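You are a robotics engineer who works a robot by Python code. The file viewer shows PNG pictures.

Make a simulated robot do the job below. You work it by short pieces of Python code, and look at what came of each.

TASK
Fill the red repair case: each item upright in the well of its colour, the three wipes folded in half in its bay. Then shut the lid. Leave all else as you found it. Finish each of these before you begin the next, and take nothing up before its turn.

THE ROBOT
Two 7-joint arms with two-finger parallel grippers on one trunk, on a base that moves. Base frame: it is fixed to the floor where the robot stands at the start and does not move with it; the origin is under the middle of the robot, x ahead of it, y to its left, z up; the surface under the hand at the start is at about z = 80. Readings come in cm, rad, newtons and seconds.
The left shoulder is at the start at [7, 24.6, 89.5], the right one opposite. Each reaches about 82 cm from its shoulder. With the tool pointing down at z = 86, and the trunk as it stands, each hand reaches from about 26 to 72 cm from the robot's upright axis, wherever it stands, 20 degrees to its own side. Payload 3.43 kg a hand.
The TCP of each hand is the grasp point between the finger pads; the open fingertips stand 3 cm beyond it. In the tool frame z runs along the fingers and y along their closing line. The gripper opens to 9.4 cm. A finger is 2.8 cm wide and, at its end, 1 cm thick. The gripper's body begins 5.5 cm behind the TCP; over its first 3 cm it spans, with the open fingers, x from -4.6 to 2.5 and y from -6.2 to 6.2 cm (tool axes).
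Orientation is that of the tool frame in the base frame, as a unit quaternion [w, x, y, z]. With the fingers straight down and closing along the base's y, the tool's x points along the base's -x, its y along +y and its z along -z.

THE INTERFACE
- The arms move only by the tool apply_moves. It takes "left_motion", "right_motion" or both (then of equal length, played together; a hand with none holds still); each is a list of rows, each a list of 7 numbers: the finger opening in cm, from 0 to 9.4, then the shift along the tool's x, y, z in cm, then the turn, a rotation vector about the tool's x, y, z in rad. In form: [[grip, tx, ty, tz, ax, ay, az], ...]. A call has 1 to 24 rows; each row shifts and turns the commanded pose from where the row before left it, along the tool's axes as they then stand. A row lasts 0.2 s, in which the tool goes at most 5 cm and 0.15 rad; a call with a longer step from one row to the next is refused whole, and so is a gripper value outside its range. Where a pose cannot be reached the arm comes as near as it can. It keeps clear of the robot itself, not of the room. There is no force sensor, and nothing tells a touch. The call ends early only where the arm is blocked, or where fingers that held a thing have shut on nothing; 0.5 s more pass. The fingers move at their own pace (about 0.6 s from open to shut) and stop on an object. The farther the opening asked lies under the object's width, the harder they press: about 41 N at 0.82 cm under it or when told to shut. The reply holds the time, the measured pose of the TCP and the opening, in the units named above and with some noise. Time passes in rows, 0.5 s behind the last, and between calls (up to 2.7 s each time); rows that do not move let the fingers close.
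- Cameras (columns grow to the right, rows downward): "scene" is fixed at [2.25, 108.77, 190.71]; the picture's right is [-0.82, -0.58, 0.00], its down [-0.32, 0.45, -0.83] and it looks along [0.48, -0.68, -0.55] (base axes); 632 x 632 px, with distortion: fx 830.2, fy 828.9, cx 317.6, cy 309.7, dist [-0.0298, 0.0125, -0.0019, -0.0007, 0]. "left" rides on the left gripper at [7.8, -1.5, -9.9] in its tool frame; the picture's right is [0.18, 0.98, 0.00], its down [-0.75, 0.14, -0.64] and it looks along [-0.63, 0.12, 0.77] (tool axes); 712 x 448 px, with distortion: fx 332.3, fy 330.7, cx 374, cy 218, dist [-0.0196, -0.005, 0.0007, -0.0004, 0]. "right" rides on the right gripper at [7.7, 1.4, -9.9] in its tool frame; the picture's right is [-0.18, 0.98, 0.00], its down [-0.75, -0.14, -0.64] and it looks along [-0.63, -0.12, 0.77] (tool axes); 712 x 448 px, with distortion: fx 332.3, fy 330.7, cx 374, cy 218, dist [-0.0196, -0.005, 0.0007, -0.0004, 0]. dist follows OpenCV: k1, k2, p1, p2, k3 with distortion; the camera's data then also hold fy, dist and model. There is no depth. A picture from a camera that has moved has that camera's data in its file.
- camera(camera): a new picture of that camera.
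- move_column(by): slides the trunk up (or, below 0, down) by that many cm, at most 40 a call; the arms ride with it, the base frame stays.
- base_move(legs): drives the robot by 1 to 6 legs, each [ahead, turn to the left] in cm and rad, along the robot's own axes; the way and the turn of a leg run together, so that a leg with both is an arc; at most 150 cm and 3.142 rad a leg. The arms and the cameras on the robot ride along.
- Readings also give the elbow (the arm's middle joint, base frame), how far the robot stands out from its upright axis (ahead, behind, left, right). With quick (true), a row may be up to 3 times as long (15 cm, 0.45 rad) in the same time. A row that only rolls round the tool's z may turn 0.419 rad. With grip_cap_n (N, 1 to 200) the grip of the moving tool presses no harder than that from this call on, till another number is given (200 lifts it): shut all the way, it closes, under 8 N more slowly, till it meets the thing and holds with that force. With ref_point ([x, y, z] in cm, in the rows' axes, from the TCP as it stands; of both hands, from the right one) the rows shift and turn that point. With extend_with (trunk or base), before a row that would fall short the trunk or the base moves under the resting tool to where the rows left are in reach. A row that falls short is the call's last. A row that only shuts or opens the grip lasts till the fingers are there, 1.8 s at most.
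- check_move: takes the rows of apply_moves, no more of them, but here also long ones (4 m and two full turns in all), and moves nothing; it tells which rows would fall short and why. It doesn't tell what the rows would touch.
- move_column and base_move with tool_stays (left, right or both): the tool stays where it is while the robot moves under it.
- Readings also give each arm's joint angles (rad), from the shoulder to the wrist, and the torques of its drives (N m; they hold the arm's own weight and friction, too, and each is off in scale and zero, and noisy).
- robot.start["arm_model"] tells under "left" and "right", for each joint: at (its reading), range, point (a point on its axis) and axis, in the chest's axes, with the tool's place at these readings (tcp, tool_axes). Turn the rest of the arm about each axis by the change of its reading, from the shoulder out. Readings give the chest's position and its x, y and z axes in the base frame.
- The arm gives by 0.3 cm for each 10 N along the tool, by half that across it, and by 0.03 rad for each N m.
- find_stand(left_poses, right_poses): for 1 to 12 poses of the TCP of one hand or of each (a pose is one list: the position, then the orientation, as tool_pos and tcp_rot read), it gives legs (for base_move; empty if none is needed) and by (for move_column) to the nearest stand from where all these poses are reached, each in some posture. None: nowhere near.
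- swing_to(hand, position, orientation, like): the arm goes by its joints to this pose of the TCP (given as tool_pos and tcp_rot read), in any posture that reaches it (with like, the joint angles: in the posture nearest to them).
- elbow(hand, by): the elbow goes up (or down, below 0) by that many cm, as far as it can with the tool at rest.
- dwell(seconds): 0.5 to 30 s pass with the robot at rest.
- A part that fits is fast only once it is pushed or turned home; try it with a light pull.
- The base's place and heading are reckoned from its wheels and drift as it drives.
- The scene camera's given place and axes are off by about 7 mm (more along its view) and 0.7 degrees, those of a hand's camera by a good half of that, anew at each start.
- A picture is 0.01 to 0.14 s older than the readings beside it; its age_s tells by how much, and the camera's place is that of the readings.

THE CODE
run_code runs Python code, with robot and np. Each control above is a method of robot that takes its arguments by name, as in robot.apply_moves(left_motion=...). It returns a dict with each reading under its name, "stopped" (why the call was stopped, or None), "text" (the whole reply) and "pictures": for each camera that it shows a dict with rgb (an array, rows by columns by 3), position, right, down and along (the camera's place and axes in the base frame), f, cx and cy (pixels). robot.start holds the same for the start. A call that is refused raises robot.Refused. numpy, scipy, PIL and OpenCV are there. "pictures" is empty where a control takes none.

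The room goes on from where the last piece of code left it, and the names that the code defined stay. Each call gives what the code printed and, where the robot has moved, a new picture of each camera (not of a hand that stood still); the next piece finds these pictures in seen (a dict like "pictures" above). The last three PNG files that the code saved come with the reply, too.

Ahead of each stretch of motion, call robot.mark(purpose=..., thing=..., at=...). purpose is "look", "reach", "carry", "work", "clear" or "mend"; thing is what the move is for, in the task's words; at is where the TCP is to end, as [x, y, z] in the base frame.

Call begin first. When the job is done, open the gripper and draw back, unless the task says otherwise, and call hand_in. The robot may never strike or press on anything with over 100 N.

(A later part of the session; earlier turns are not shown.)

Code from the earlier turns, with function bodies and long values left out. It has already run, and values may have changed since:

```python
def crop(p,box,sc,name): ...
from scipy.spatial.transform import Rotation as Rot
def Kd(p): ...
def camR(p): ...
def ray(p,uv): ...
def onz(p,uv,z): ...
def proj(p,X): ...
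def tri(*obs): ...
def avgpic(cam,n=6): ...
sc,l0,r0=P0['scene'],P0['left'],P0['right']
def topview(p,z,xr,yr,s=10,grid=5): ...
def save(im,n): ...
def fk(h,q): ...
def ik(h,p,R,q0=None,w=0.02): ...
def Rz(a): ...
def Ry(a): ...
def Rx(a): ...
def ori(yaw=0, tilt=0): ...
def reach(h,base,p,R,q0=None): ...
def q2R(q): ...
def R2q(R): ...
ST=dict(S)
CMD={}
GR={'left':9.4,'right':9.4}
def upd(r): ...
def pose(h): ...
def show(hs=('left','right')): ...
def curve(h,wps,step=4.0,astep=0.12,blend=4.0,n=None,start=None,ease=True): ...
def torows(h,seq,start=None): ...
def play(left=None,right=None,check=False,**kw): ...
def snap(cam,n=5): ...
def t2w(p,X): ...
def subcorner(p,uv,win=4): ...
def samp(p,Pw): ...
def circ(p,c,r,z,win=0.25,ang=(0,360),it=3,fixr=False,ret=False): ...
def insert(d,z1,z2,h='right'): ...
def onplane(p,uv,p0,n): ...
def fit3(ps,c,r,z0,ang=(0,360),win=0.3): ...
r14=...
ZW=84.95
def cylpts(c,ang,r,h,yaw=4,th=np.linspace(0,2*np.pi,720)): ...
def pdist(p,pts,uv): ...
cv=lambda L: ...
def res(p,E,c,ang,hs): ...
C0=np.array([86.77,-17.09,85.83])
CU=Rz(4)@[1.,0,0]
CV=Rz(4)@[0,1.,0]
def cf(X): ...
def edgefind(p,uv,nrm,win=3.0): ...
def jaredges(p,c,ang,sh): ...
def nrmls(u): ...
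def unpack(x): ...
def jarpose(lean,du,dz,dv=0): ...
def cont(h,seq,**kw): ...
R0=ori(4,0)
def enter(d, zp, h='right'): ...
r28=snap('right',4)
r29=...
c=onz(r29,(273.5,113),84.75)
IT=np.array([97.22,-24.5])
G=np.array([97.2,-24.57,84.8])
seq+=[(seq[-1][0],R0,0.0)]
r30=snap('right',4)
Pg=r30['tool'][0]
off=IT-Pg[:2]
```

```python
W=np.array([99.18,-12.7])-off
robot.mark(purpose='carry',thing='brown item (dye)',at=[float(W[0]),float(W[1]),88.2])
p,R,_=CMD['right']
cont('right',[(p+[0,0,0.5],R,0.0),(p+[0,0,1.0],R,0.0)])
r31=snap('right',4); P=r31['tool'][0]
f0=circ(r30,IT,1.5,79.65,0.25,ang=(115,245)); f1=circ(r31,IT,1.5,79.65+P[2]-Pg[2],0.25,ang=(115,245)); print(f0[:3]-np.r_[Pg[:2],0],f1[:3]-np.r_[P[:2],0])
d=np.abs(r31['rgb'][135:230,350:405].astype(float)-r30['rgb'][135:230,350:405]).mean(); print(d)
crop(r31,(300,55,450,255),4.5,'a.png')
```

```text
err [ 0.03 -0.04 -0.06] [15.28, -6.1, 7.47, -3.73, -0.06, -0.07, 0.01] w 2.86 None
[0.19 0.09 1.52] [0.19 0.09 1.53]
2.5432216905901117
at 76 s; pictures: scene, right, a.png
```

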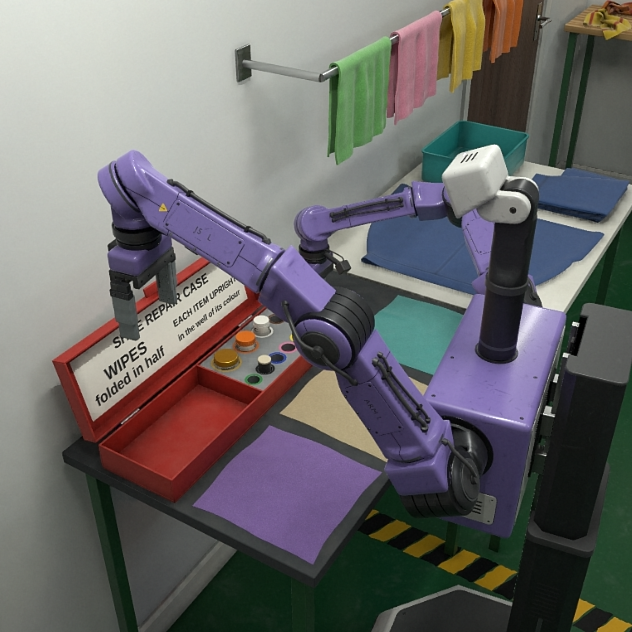

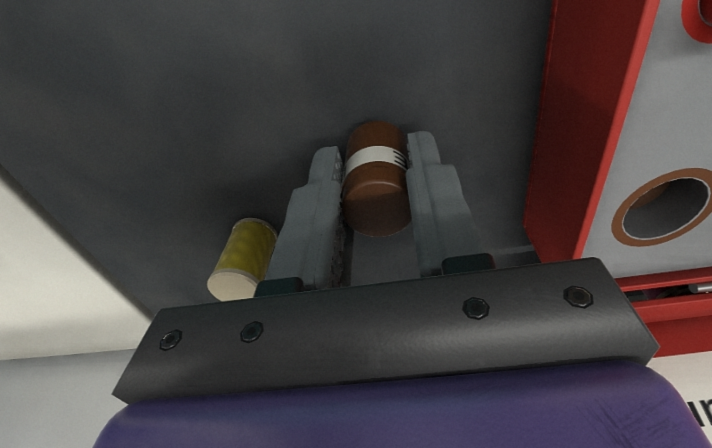

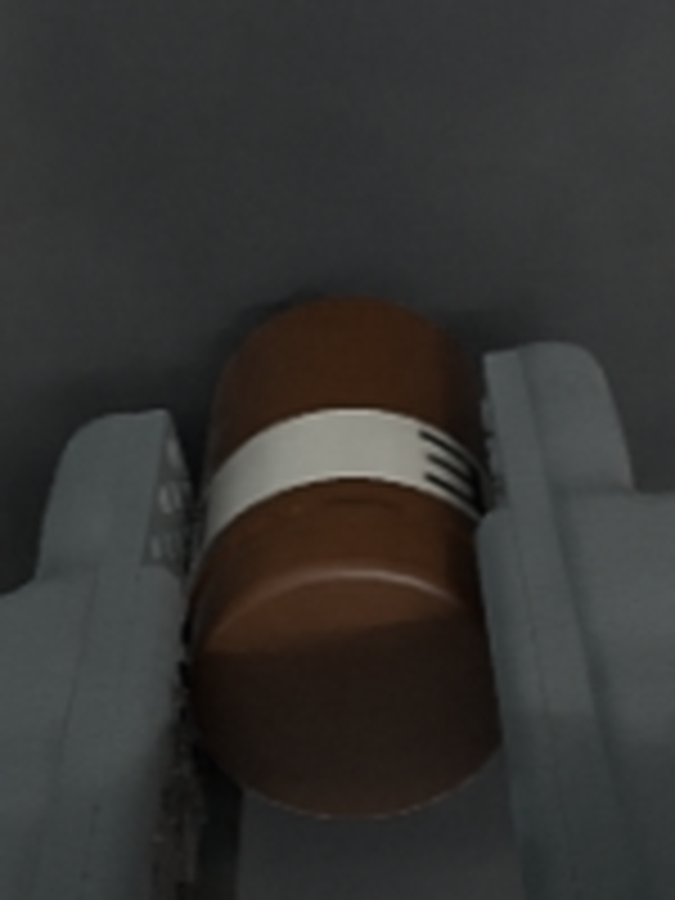

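```python
seq=curve('right',[((97.2,-24.3,92.4),R0,0),((W[0],W[1],92.4),R0,0),((W[0],W[1],90.7),R0,0)],step=3,blend=2.5)
r=play(right=seq); show(['right'])
r32=snap('right',8); P=r32['tool'][0]
print('well',circ(r32,(99.2,-12.69),2.11,ZW,0.2,ang=(100,260)),'inner',circ(r32,(99.2,-12.69),1.62,ZW,0.15,ang=(125,235)))
print('top',circ(r32,P[:2]+off,1.38,P[2]-(Pg[2]-84.75),0.2,ang=(-60,60)),'foot',circ(r32,P[:2]+off+[0.15,0],1.52,P[2]-(Pg[2]-79.65),0.15,ang=(120,240)),P[:2]+[0.19,0.09])
crop(r32,(300,55,450,255),4.5,'a.png')
```

```text
right err [ 0.01  0.05 -0.03] [-0.35  0.22 -0.33] w 2.86
right [ 99.16 -12.73  90.67] z-axis [-0.   -0.01 -1.  ] y-axis [-0.06  1.   -0.01] w 2.86 q [ 2.23  0.61  0.74  1.37 -0.49 -1.59  1.07] elb [71.7, -30.9, 116.0]
t 78.5 stopped None chest [36.2, 2.08, 102.51] base [36.25, 2.28, 0.207] out [65.0, 27.0, 33.0, 48.0]
well [ 99.19 -12.69   2.11   0.01  72.  ] inner [ 99.16 -12.69   1.59   0.01  71.  ]
top [ 99.29 -12.67   1.31   0.03  69.  ] foot [ 99.37 -12.67   1.55   0.01  72.  ] [ 99.35 -12.64]
at 79 s; pictures: scene, right, a.png
```

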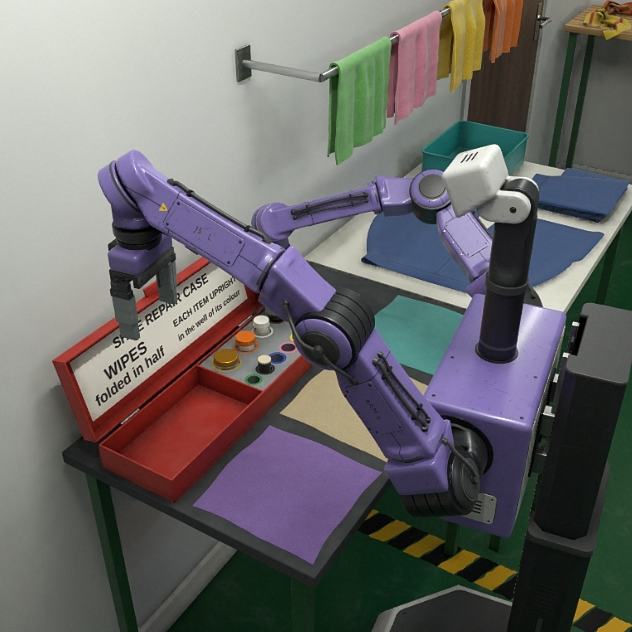

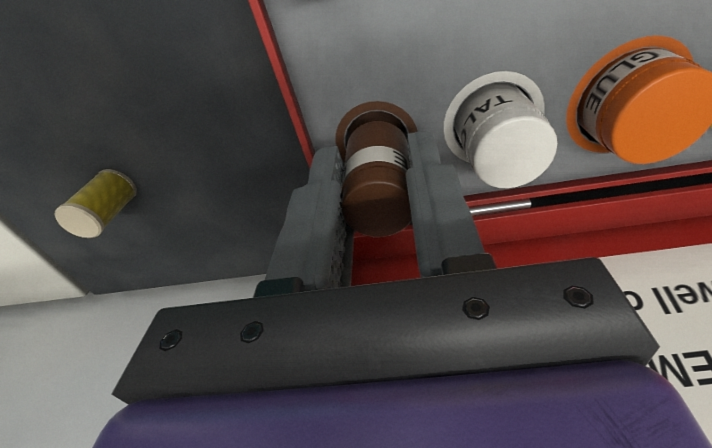

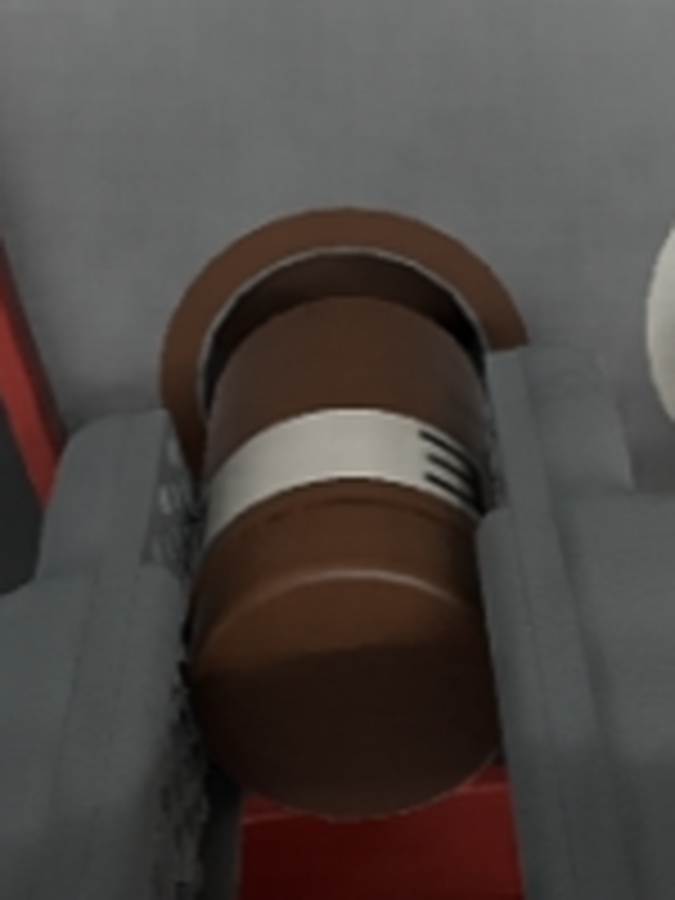

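```python
mk,e=enter((0.0,-0.02),Pg[2]); print(e)
r33=snap('right',4); crop(r33,(300,55,450,255),4.5,'a.png')
```

```text
err [0.06 0.1  0.03] [16.72, -2.54, 6.75, -4.33, -0.23, 0.11, -0.09] w 2.86 None
[0.05 0.05 0.06]
at 80 s; pictures: scene, right, a.png
```

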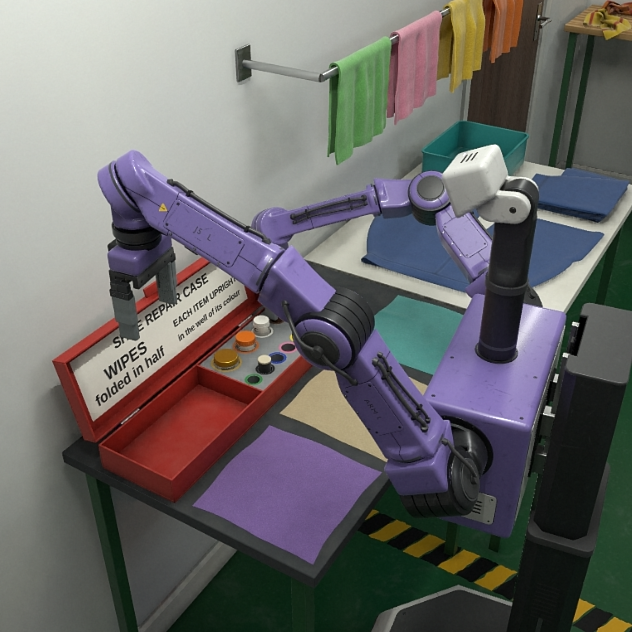

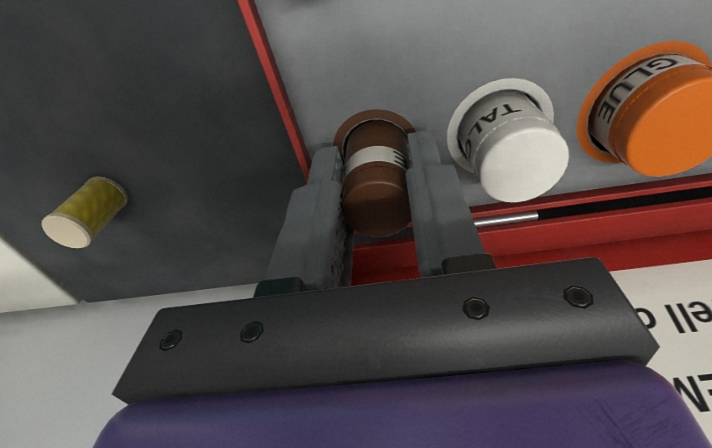

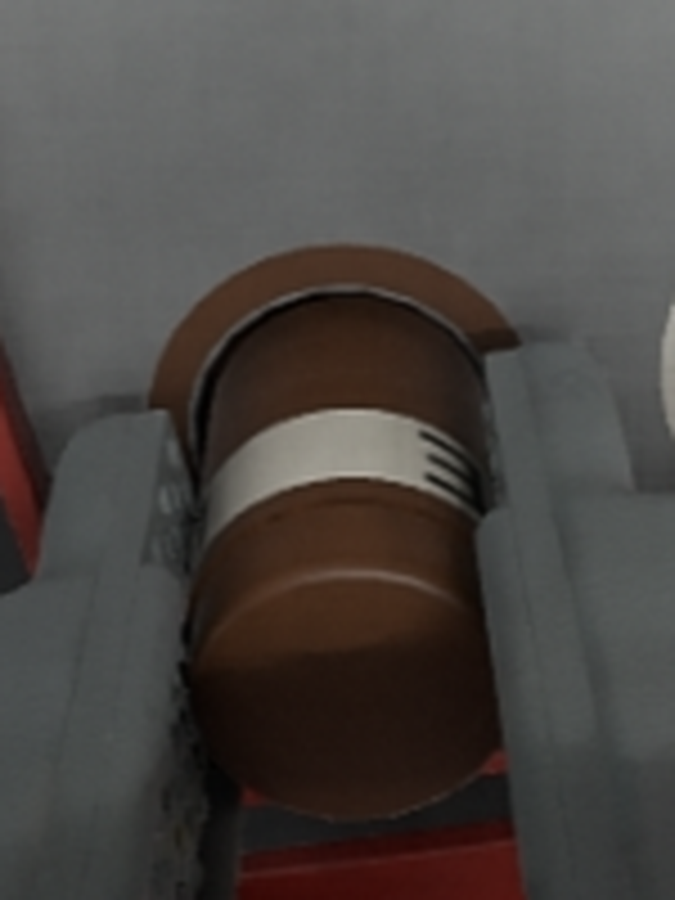

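```python
e=cont('right',[mk(Pg[2]+4.1),mk(Pg[2]+3.6),mk(Pg[2]+3.4)])
if abs(e[2])<0.3:
    robot.mark(purpose='clear',thing='brown item (dye)',at=[99.2,-12.7,92.5])
    p,R,_=CMD['right']; cont('right',[(p,R,3.5)])
    RY=ori(54,0)
    robot.mark(purpose='reach',thing='yellow item (spool)',at=[103,-33.1,85.2])
    seq=curve('right',[(p+[0,0,5.2],R,3.5),((97.5,-22,92.5),ori(15,0),4.6),((98,-29,88.8),ori(42,0),4.8),((102.0,-33.6,88.2),RY,4.8)],step=4,astep=0.14,blend=2.2,start=(p,R))
    print(robot.check_move(right_motion=torows('right',seq,start=(p,R)))['text'],len(seq))
    cont('right',seq); show(['right'])
    r34=snap('right',6)
    for z in(83.9,84.1,84.3): print(z,[circ(q,onz(q,proj(q,[103.0,-33.05,84.15]),z),1.41,z,0.35)[:3] for q in(r34,r14,r29,r33)])
    crop(r34,(270,40,490,260),4,'a.png')
```

```text
err [ 0.06  0.07 -0.03] [16.37, -3.18, 6.62, -4.57, -0.12, 0.03, -0.08] w 2.86 None
err [ 0.01  0.03 -0.05] [17.52, -2.26, 6.43, -4.17, -0.15, -0.01, -0.01] w 3.47 None
every row is in reach 10
err [-0.12  0.03  0.11] [15.87, -5.49, 6.91, -2.5, -0.26, 0.03, 0.01] w 4.86 None
right [101.88 -33.57  88.31] z-axis [-0. -0. -1.] y-axis [-0.81  0.59  0.  ] w 4.86 q [ 2.12  0.97  0.82  1.16 -0.64 -1.75 -0.15] elb [69.0, -39.3, 110.3]
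t 83.9 stopped None chest [36.19, 2.12, 102.49] base [36.25, 2.28, 0.207] out [63.0, 27.0, 33.0, 56.0]
83.9 [array([102.96, -32.85,   1.42]), array([103.17, -33.22,   1.44]), array([103.1 , -33.25,   1.43]), array([103.18, -33.44,   1.44])]
84.1 [array([102.87, -32.93,   1.4 ]), array([103.03, -33.07,   1.42]), array([102.97, -33.08,   1.42]), array([103.03, -33.16,   1.42])]
84.3 [array([102.77, -33.02,   1.38]), array([102.9 , -32.92,   1.4 ]), array([102.84, -32.92,   1.4 ]), array([102.88, -32.88,   1.4 ])]
at 84 s; pictures: scene, right, a.png
```

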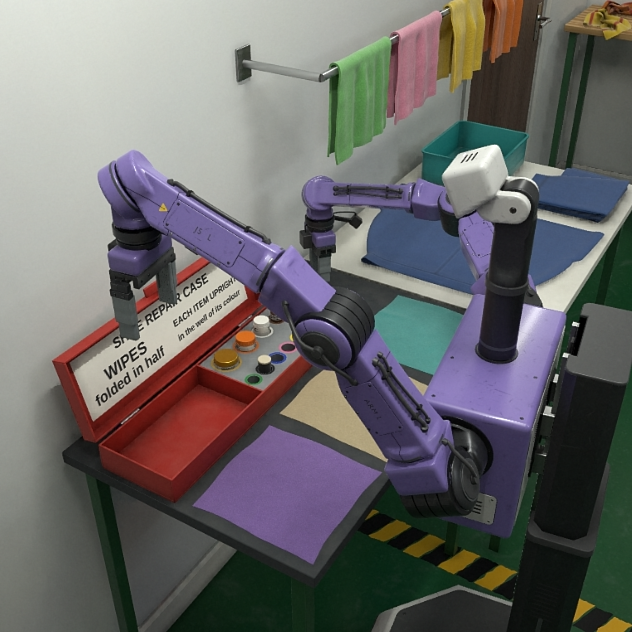

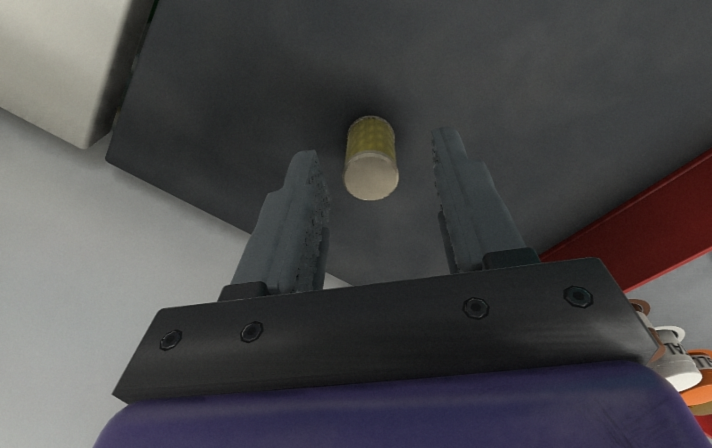

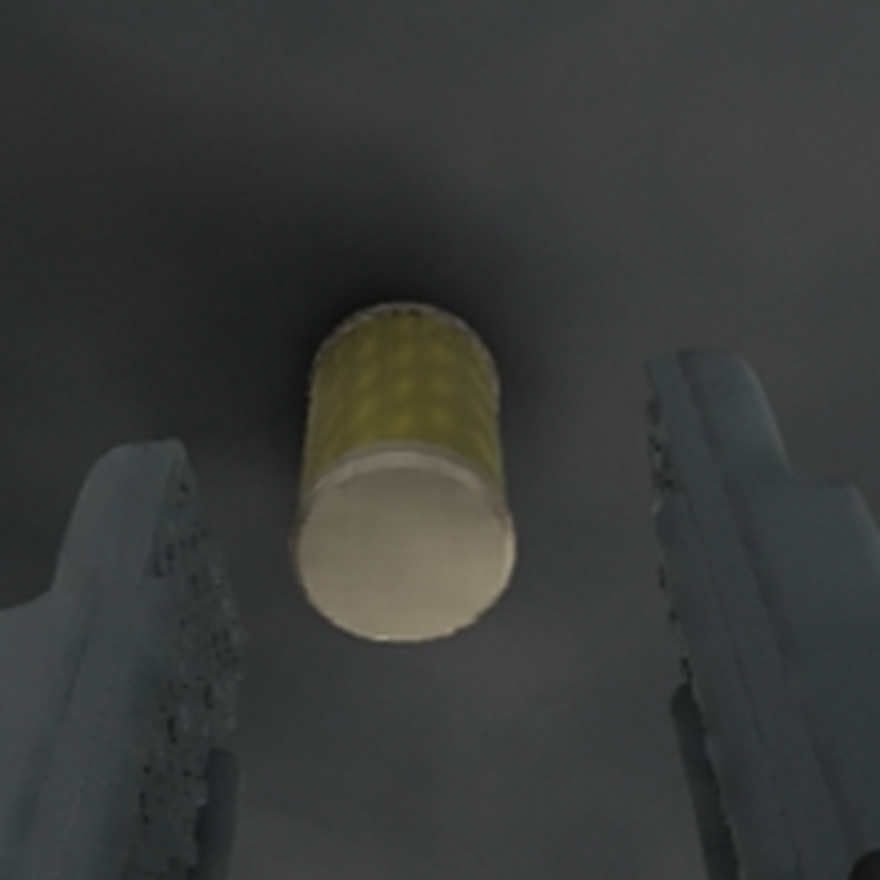

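```python
IT=np.array([102.86,-32.96]); ty=RY[:2,1]; fw=-RY[:2,0]
G=np.r_[IT-0.07*ty-0.05*fw,85.15]
seq=curve('right',[(G+[0,0,1.5],RY,4.8),(G,RY,4.8)],step=2.2,blend=1.0)
seq+=[(seq[-1][0],RY,0.0)]
r=play(right=seq,grip_cap_n=18)
r35=snap('right',4); Pg=r35['tool'][0]
print('top',circ(r35,IT,1.41,84.15,0.2,ang=(-10,110)),'foot',circ(r35,IT,1.42,79.65,0.25,ang=(170,290)),Pg)
off=IT-Pg[:2]
crop(r35,(300,55,450,255),4.5,'a.png')
```

```text
right err [ 0.05  0.04 -0.01] [-0.2  -0.36 -0.25] w 2.69
top [102.92 -32.93   1.36   0.02  67.  ] foot [102.92 -32.95   1.4    0.01  72.  ] [102.94 -33.    85.14]
at 86 s; pictures: scene, right, a.png
```

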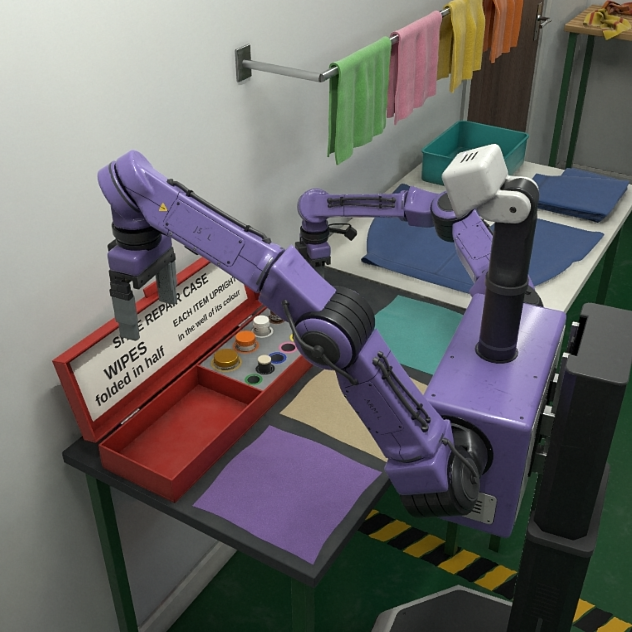

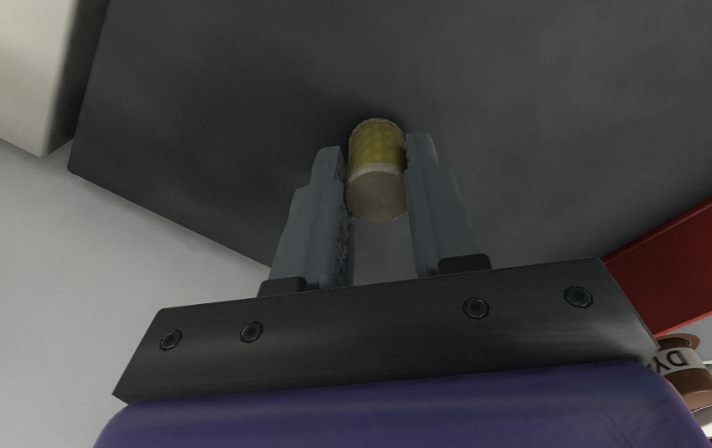

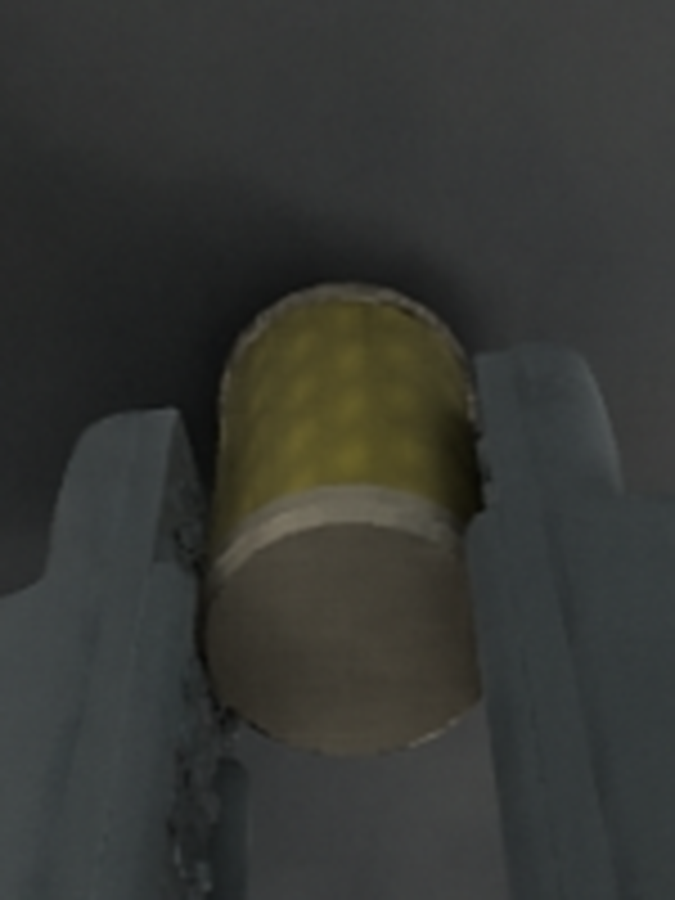

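```python
off=np.array([102.92,-32.94])-Pg[:2]; W=np.array([90.8,-9.72])-off+0.05*fw
robot.mark(purpose='carry',thing='yellow item (spool)',at=[float(W[0]),float(W[1]),88.4])
seq=curve('right',[((102.5,-32.8,87.0),RY,0),((94.5,-28,88),RY,0),((91.5,-22,95),RY,0),((W[0],W[1],95),RY,0),((W[0],W[1],91.05),RY,0)],step=3.5,blend=2.5)
c=play(right=seq,check=True)
r=play(right=seq); show(['right'])
r36=snap('right',8); P=r36['tool'][0]
print('well',circ(r36,(90.8,-9.72),2.02,ZW,0.3,ang=(150,310)),'inner',circ(r36,(90.8,-9.72),1.52,ZW,0.2,ang=(175,285)),'pink',circ(r36,(90.47,-5.3),2.02,ZW,0.3))
print('top',circ(r36,P[:2]+off,1.39,P[2]-(Pg[2]-84.15),0.2,ang=(-10,110)),'foot',circ(r36,P[:2]+off,1.41,P[2]-(Pg[2]-79.65),0.15,ang=(170,290)),P[:2]+off)
crop(r36,(300,55,450,255),4.5,'a.png')
```

```text
every row is in reach
right err [-0.02 -0.02  0.03] [-0.11  0.46  0.26] w 2.69
right [90.83 -9.76 91.08] z-axis [-0.01 -0.   -1.  ] y-axis [-0.81  0.58  0.01] w 2.69 q [ 2.28  0.79  0.89  1.75 -0.62 -1.65  0.5 ] elb [69.7, -35.2, 115.4]
t 89.3 stopped None chest [36.19, 2.14, 102.53] base [36.25, 2.28, 0.207] out [59.0, 27.0, 33.0, 51.0]
well [90.66 -9.82  2.03  0.01 72.  ] inner [90.61 -9.86  1.49  0.01 72.  ] pink [90.31 -5.42  1.98  0.04 43.  ]
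top [90.76 -9.71  1.39  0.01 69.  ] foot [90.76 -9.69  1.44  0.01 72.  ] [90.81 -9.7 ]
at 89 s; pictures: scene, right, a.png
```

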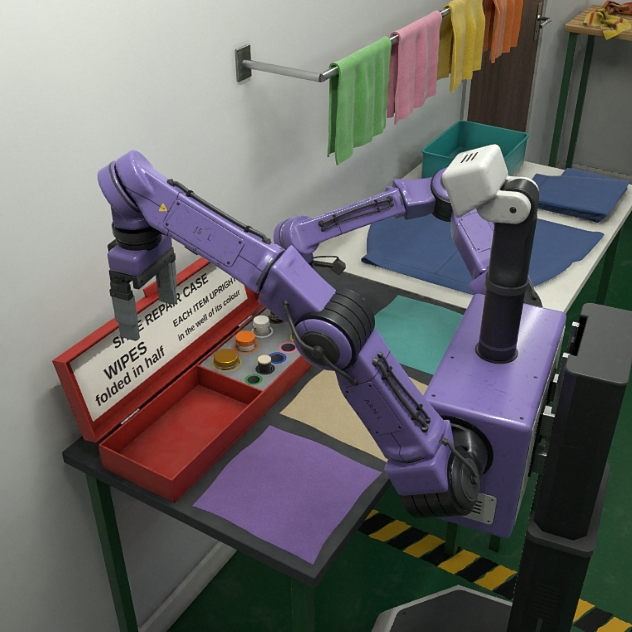

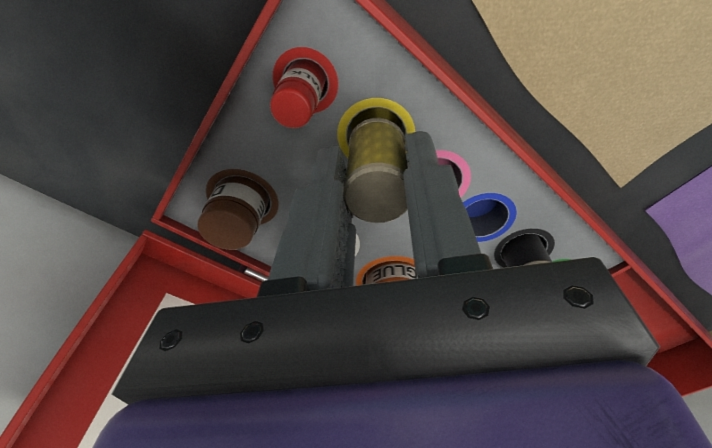

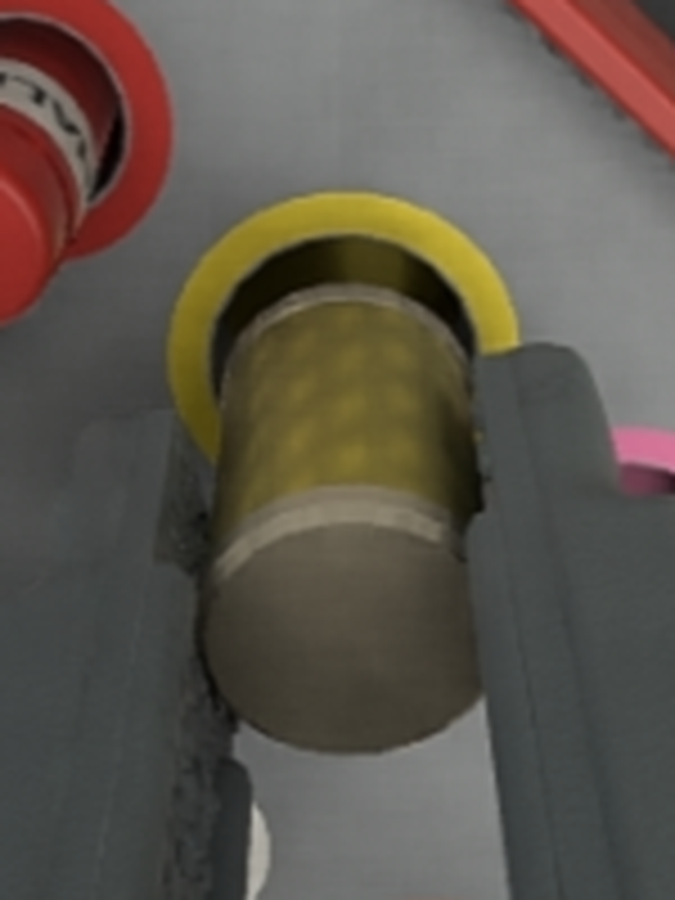

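```python
mk,e=enter(-0.07*fw,Pg[2]); print(e)
r37=snap('right',4); crop(r37,(300,55,450,255),4.5,'a.png')
```

```text
err [-0.06 -0.09 -0.02] [15.27, -2.73, 7.73, -3.1, -0.21, 0.05, -0.08] w 2.69 None
[-0.04 -0.07 -0.05]
at 91 s; pictures: scene, right, a.png
```

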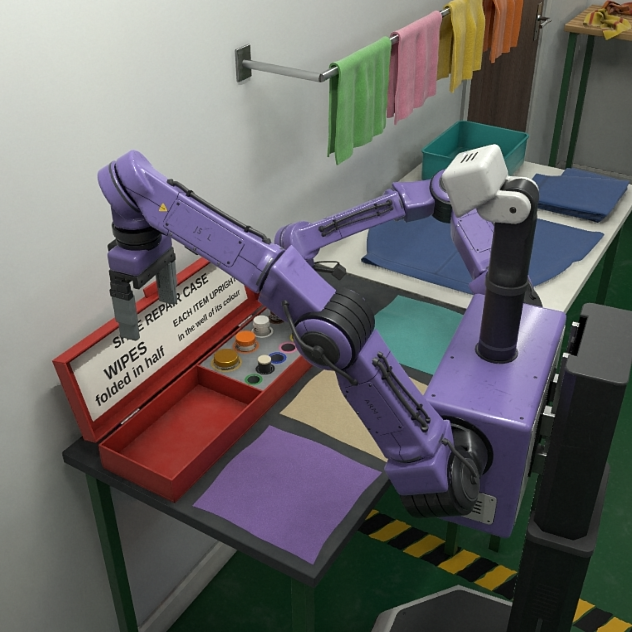

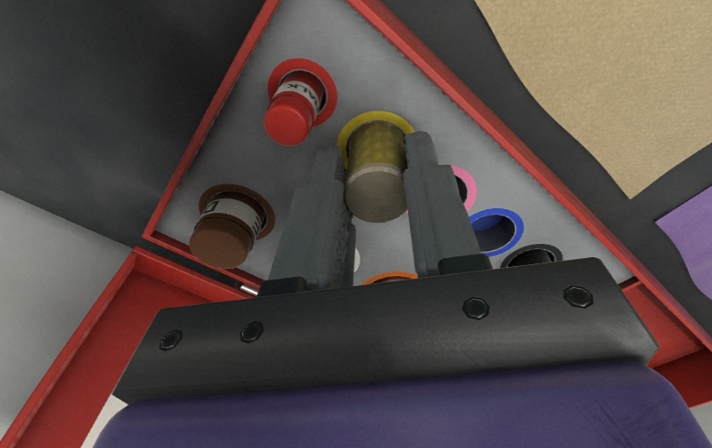

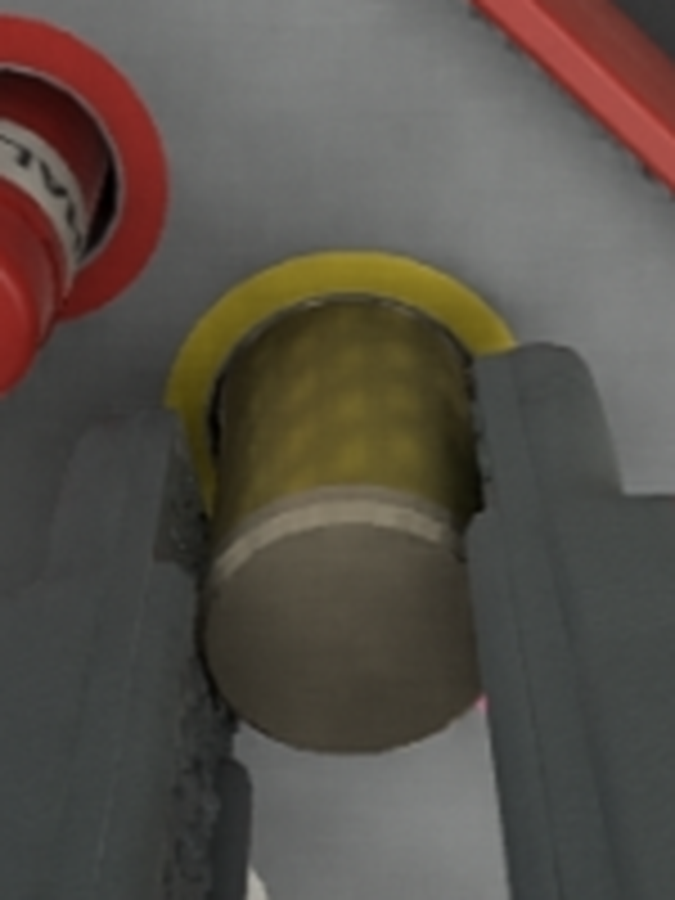

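```python
e=cont('right',[mk(Pg[2]+4.1),mk(Pg[2]+3.5),mk(Pg[2]+3.3)])
if abs(e[2])<0.3:
    robot.mark(purpose='clear',thing='yellow item (spool)',at=[90.8,-9.8,94])
    p,R,_=CMD['right']; cont('right',[(p,R,3.5)])
def fc(u,v,z): return C0*[1,1,0]+u*CU+v*CV+[0,0,z]
def caseview(p,z,ur,vr,s=12,grid=5):
    q=dict(p); q['position']=cf(p['position'])
    for k in('right','down','along'): q[k]=np.array(p[k])@Rz(4)
    return topview(q,z,ur,vr,s,grid)
save(caseview(l0,79.75,(-33,2),(-5,60),18,2),'a.png')
save(caseview(r0,79.75,(-33,2),(-33,32),18,2),'b.png')
save(caseview(sc,79.75,(-33,2),(-33,60),14,2),'c.png')
```

```text
err [-0.07 -0.03  0.02] [15.14, -2.8, 7.13, -2.78, -0.15, 0.0, -0.11] w 2.69 None
err [-0.05 -0.03  0.01] [14.21, -3.55, 7.57, -2.91, -0.16, 0.01, 0.03] w 3.49 None
at 92 s; pictures: scene, right, a.png, b.png, c.png
```

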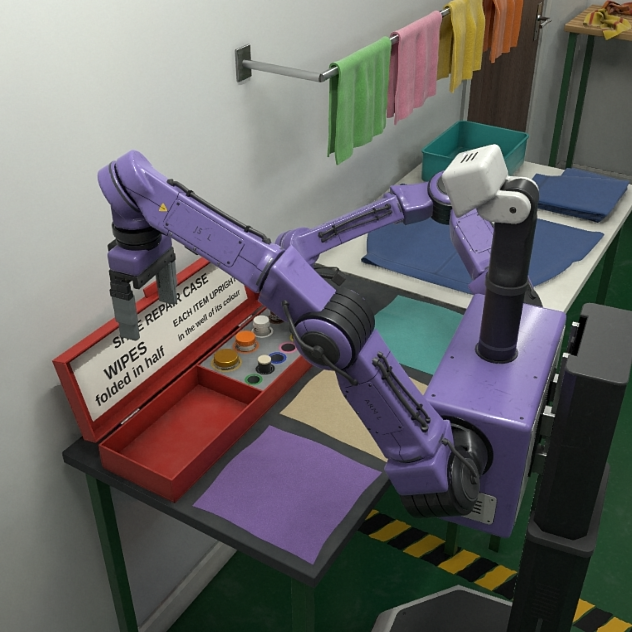

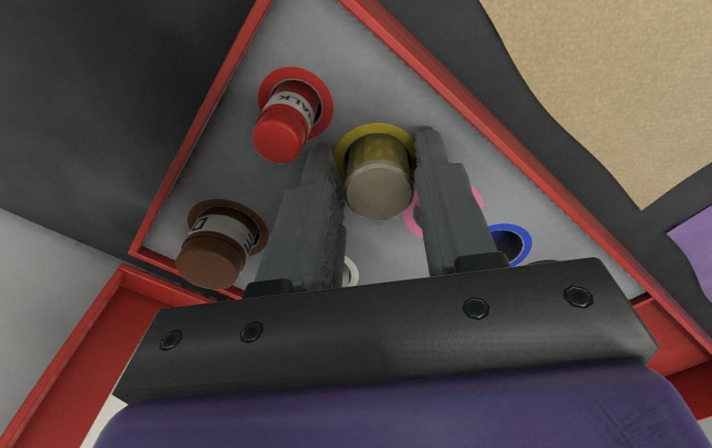

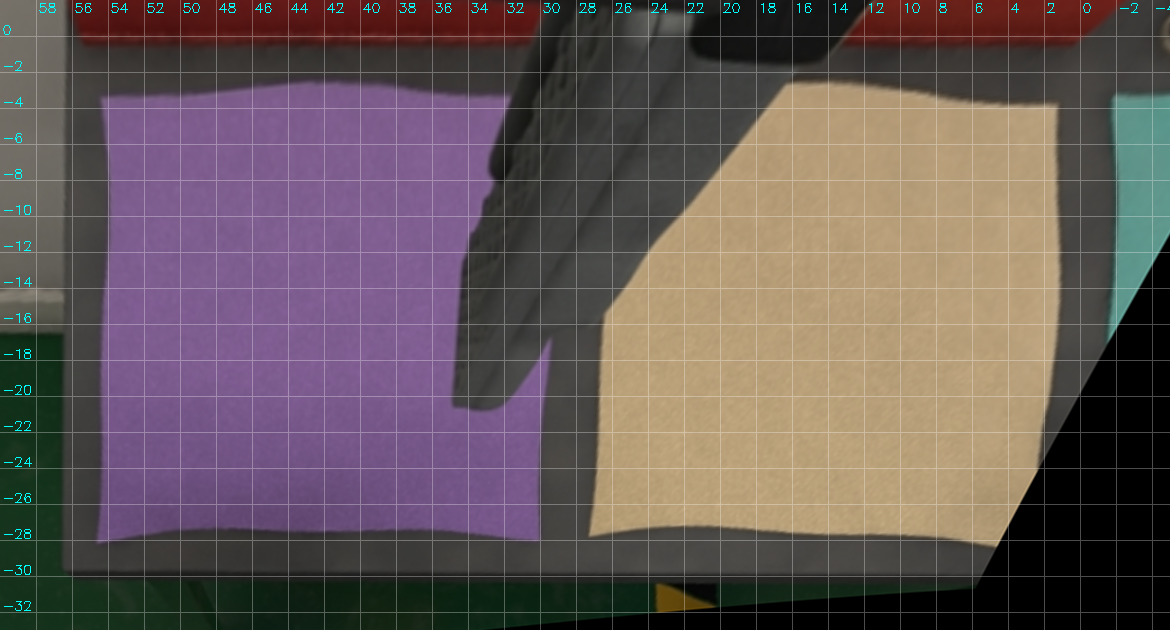

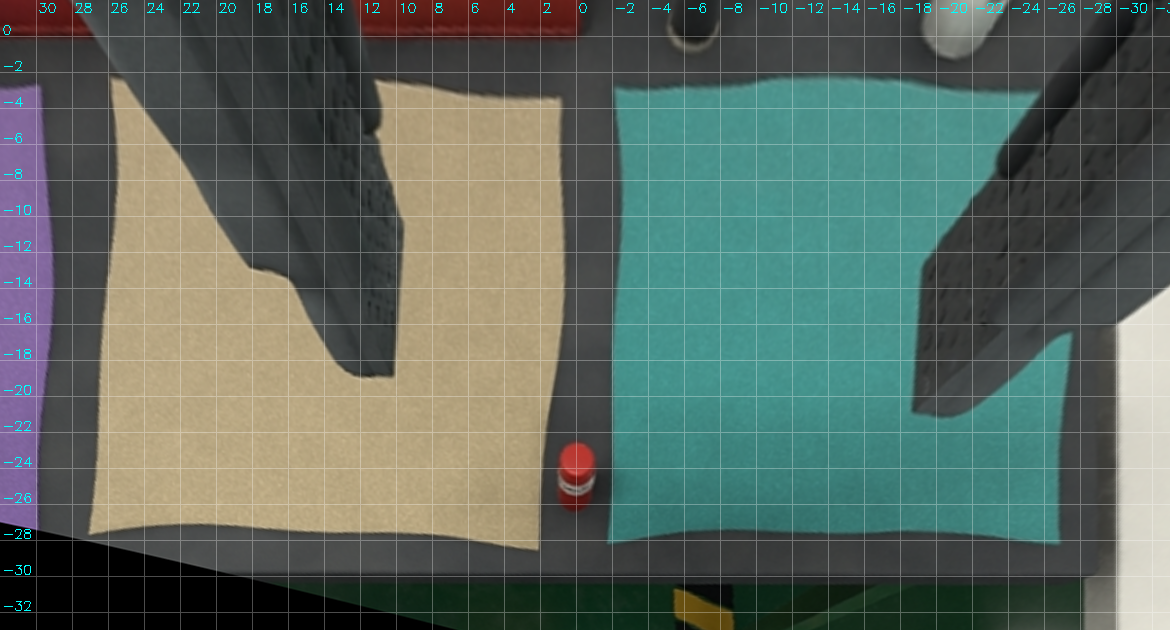

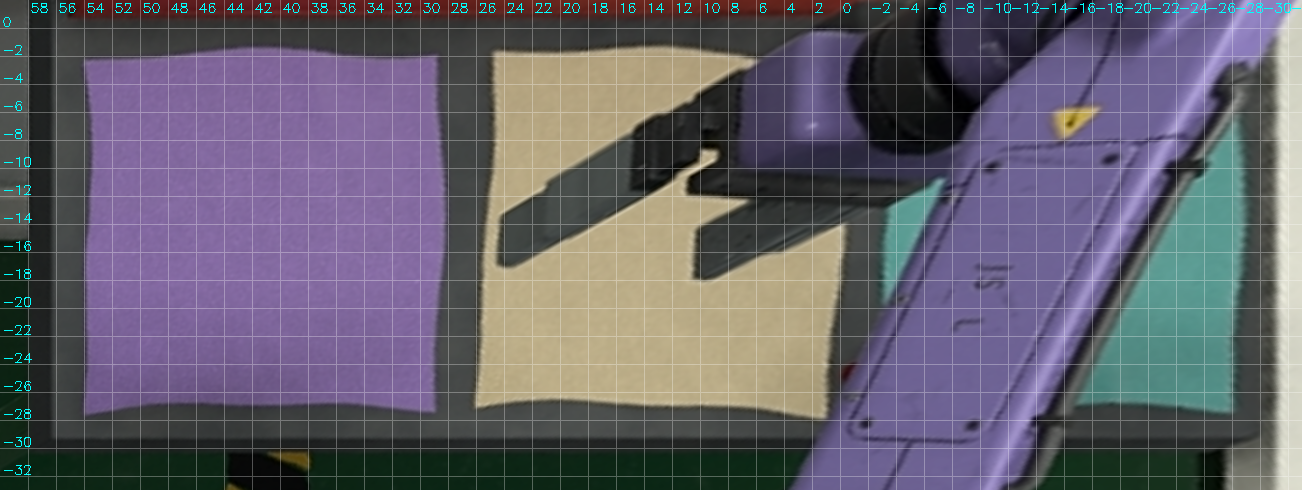

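```python
RL=ori(-86,0); RR=ori(94,0)
WIPE={'purple':((-15.4,41.9),0),'beige':((-15.5,13.6),-2.3),'teal':((-15.5,-14.7),0)}
HS=9.0
def hands(u,v,z,rot=0,hs=HS):
    d=Rz(rot)@[0,hs,0]
    return (fc(u+d[0],v+d[1],z),ori(-86+rot,0)),(fc(u-d[0],v-d[1],z),ori(94+rot,0))
def evalstand(base,u,v,z):
    out=''
    for h,(p,R) in zip(('left','right'),hands(u,v,z)):
        q0=np.array([2.5,0.4,0.2,1.5,0.2,-1.3,-0.5])
        q,e,el,d=reach(h,base,p,R,q0); out+=' %s e%.1f d%.1f %s'%(h[0],e,d,np.round(q,1))
    return out
for base in[(36.2,2.1,12,102.5),(39.7,2.9,12,102.5),(39.7,2.9,12,108)]:
    print(base); print(' purple',evalstand(base,-15.4,41.9,82.7)); print(' purple hi',evalstand(base,-15.4,41.9,95));print(' bay',evalstand(base,13.3,41.1,84.5)); print(' bay hi',evalstand(base,10,41.1,92))
for base in[(39.7,2.9,-3,108),(39.7,2.9,-10,108),(31,1,12,102.5),(31,1,12,108),(39.7,2.9,-20,108)]:
    print(base); print(' beige',evalstand(base,-15.5,13.6,82.7)); print(' teal',evalstand(base,-15.5,-14.7,82.7)); print(' beige hi',evalstand(base,-15.5,13.6,95))
show()
```

```text
(36.2, 2.1, 12, 102.5)
 purple  l e0.0 d30.4 [ 2.8  0.4  0.2  2.3 -0.6 -0.8 -0.8] r e0.0 d41.0 [ 2.6 -0.2  0.8  1.9 -0.2 -0.9 -0. ]
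 purple hi  l e0.0 d32.4 [ 2.9  0.9  0.5  2.3 -0.4 -1.5 -0.4] r e0.0 d42.5 [ 2.9 -0.1  0.9  1.8  0.2 -1.2 -0.2]
 bay  l e0.0 d58.9 [ 2.   0.1  0.4  0.9 -0.  -1.4 -1. ] r e0.0 d61.6 [ 1.9 -0.3  0.4  0.6  0.2 -1.6 -0.5]
 bay hi  l e0.0 d56.3 [ 2.3  0.2  0.4  1.1 -0.  -1.5 -1. ] r e0.0 d59.4 [ 2.2 -0.3  0.5  0.8  0.2 -1.6 -0.4]
(39.7, 2.9, 12, 102.5)
 purple  l e0.0 d26.8 [ 2.9  0.4  0.1  2.5 -0.6 -0.7 -0.8] r e0.0 d38.6 [ 2.7 -0.2  0.9  2.  -0.2 -0.8 -0.1]
 purple hi  l e0.0 d29.1 [ 2.9  1.1  0.6  2.4 -0.5 -1.7 -0.2] r e0.0 d40.2 [ 2.9 -0.1  0.9  1.9  0.1 -1.2 -0.1]
 bay  l e0.0 d55.4 [ 2.2  0.1  0.4  1.2 -0.1 -1.3 -1. ] r e0.0 d58.3 [ 2.1 -0.3  0.4  0.9  0.1 -1.4 -0.5]
 bay hi  l e0.0 d52.8 [ 2.4  0.2  0.4  1.3 -0.1 -1.4 -0.9] r e0.0 d56.2 [ 2.3 -0.2  0.5  1.1  0.2 -1.5 -0.4]
(39.7, 2.9, 12, 108)
 purple  l e0.0 d27.5 [ 2.7  0.2  0.1  2.4 -0.6 -0.4 -0.9] r e0.0 d39.1 [ 2.4 -0.2  0.9  2.  -0.6 -0.7  0.2]
 purple hi  l e0.0 d27.4 [ 2.9  0.9  0.4  2.4 -0.7 -1.4 -0.4] r e0.0 d39.0 [ 2.8 -0.2  0.9  2.   0.  -1.  -0.1]
 bay  l e0.0 d55.6 [ 2.1  0.1  0.4  1.2 -0.1 -1.2 -1. ] r e0.0 d58.5 [ 2.  -0.3  0.4  0.9  0.1 -1.3 -0.5]
 bay hi  l e0.0 d52.2 [ 2.3  0.2  0.4  1.4 -0.2 -1.3 -1. ] r e0.0 d55.6 [ 2.2 -0.2  0.5  1.2  0.1 -1.3 -0.4]
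(39.7, 2.9, -3, 108)
 beige  l e0.0 d32.1 [ 2.6 -0.1  0.7  2.3 -0.6 -0.5  0.1] r e0.0 d27.7 [ 2.6  0.1  0.4  2.4 -0.7 -0.4 -0.5]
 teal  l e1.9 d54.3 [ 1.3 -0.4  1.6  1.2 -1.2 -1.8  0.8] r e0.0 d34.5 [ 2.9  0.7 -0.4  2.2 -0.7 -0.7 -1.4]
 beige hi  l e0.0 d32.0 [ 2.9  0.1  0.8  2.3 -0.1 -0.9 -0.2] r e0.0 d27.6 [ 2.9  0.4  0.5  2.4 -0.4 -1.  -0.5]
(39.7, 2.9, -10, 108)
 beige  l e0.0 d29.3 [ 2.6 -0.1  0.7  2.4 -0.6 -0.4  0.1] r e0.0 d30.7 [ 2.6 -0.   0.5  2.3 -0.5 -0.5 -0.7]
 teal  l e0.0 d54.4 [ 1.6 -0.4  1.3  1.2 -1.  -1.6  0.7] r e0.0 d36.7 [ 2.7  0.7 -0.2  2.1 -0.8 -0.8 -1.3]
 beige hi  l e0.0 d29.3 [ 2.9  0.2  0.8  2.4 -0.1 -0.9 -0.1] r e0.0 d30.6 [ 2.9  0.3  0.6  2.3 -0.3 -1.  -0.6]
(31, 1, 12, 102.5)
 beige  l e0.0 d43.2 [ 2.4 -0.1  0.8  1.8 -0.4 -1.  -0.3] r e0.0 d29.2 [ 2.8  0.3  0.1  2.4 -0.4 -0.7 -0.7]
 teal  l e7.5 d54.4 [ 1.5 -0.4  1.6  1.2 -1.2 -1.6  0.4] r e0.0 d36.2 [ 2.9  0.4 -0.7  2.1 -0.1 -0.7 -1.8]
 beige hi  l e0.0 d44.6 [ 2.8 -0.1  0.8  1.8  0.1 -1.2 -0.4] r e0.0 d31.3 [ 2.9  0.9  0.5  2.3 -0.5 -1.6 -0.1]
(31, 1, 12, 108)
 beige  l e0.0 d43.6 [ 2.3 -0.2  0.8  1.8 -0.5 -0.9 -0.2] r e0.0 d29.8 [ 2.7  0.2  0.1  2.3 -0.5 -0.4 -0.8]
 teal  l e7.6 d54.7 [ 1.3 -0.4  1.6  1.2 -1.4 -1.6  0.4] r e0.0 d36.7 [ 2.9  0.7 -0.7  2.1 -0.5 -0.7 -1.5]
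 beige hi  l e0.0 d43.6 [ 2.6 -0.1  0.8  1.8 -0.  -1.1 -0.4] r e0.0 d29.8 [ 2.9  0.7  0.3  2.4 -0.6 -1.2 -0.3]
(39.7, 2.9, -20, 108)
 beige  l e0.4 d25.8 [ 2.5  0.3  0.6  2.5 -1.1 -0.7  0.7] r e0.0 d34.9 [ 2.5 -0.   0.6  2.2 -0.6 -0.6 -0.6]
 teal  l e0.0 d50.9 [ 2.1 -0.3  1.   1.4 -0.6 -1.1  0.5] r e0.0 d40.5 [ 2.5  0.6  0.2  1.9 -0.7 -0.9 -1.3]
 beige hi  l e0.5 d25.8 [ 2.9  0.4  0.7  2.5 -0.3 -1.   0.2] r e0.0 d34.9 [ 2.8  0.2  0.7  2.2 -0.2 -1.  -0.7]
left [ 82.21  39.13 123.57] z-axis [-0.  0. -1.] y-axis [-0.21  0.98  0.  ] w 9.41 q [ 2.66  0.07  0.08  0.68  0.96 -2.6   1.06] elb [53.3, 32.7, 126.7]
right [90.76 -9.83 88.42] z-axis [-0.01 -0.   -1.  ] y-axis [-0.81  0.58  0.  ] w 3.49 q [ 2.24  0.79  0.87  1.77 -0.68 -1.58  0.49] elb [70.1, -35.2, 114.6]
t 92.2 stopped None chest [36.2, 2.13, 102.52] base [36.25, 2.28, 0.207] out [59.0, 27.0, 33.0, 52.0]
at 92 s; pictures: none, as the robot has not moved
```

```python
def both(wl,wr,n,startl=None,startr=None,**kw):
    return curve('left',wl,n=n,start=startl,**kw),curve('right',wr,n=n,start=startr,**kw)
def go2(sl,sr,stl=None,str_=None,check=False,**kw):
    a=dict(left_motion=torows('left',sl,start=stl),right_motion=torows('right',sr,start=str_))
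    if check:
        t=robot.check_move(**a)['text']; print(t); return 'every row' in t and 'short' not in t
    r=robot.apply_moves(**a,**kw); upd(r); es=[]
    for h,s_ in(('left',sl),('right',sr)):
        CMD[h]=s_[-1]; GR[h]=s_[-1][2]; p,R=pose(h); es.append(p-s_[-1][0])
        print(h,'at',cf(p),'err',p-s_[-1][0],np.degrees(Rot.from_matrix(R@s_[-1][1].T).as_rotvec()),'w',ST[h+'_gripper_width'],'tq',ST[h+'_joint torques'])
    if r['stopped']: print('STOPPED',r['stopped'])
    return es
(pl,Rl),(pr,Rr)=hands(-15.4,41.9,87.5)
p,R,_=CMD['right']
sl,sr=both([(pl+[0,0,5],Rl,4.4),(pl,Rl,4.4)],[(p+[0,0,6],R,3.5),(pr+[2,-3,6],Rr,4.4),(pr,Rr,4.4)],17,blend=3.0)
robot.mark(purpose='reach',thing='purple wipe',at=[float(v) for v in hands(-15.4,41.9,82.6)[1][0]])
if go2(sl,sr,check=True):
    go2(sl,sr); show()
    l40=snap('left'); r40=snap('right')
    save(caseview(l40,79.75,(-33,2),(22,60),22,2),'a.png'); save(caseview(r40,79.75,(-33,2),(22,60),22,2),'b.png')
```

```text
every row is in reach
left at [-15.37  50.83  87.44] err [ 0.03 -0.07 -0.06] [-0.17  0.32 -0.11] w 4.43 tq [7.61, -5.8, 5.35, -1.8, -0.29, 0.09, -0.03]
right at [-15.39  32.97  87.51] err [0.01 0.07 0.01] [ 0.09 -0.24 -0.03] w 4.38 tq [11.62, 2.32, 6.37, -3.63, -0.23, 0.12, -0.05]
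left [67.89 32.54 87.44] z-axis [-0.01 -0.   -1.  ] y-axis [ 1.    0.07 -0.01] w 4.43 q [ 2.47  1.11  0.76  2.32 -0.79 -1.62 -0.21] elb [43.2, 54.4, 112.7]
right [69.12 14.73 87.51] z-axis [ 0.  0. -1.] y-axis [-1.   -0.07 -0.  ] w 4.38 q [ 2.18  0.14  1.21  1.91 -0.66 -1.38  0.51] elb [72.3, -16.6, 118.3]
t 96.1 stopped None chest [36.19, 2.14, 102.57] base [36.25, 2.28, 0.207] out [43.0, 27.0, 57.0, 33.0]
at 96 s; pictures: scene, right, left, a.png, b.png
```

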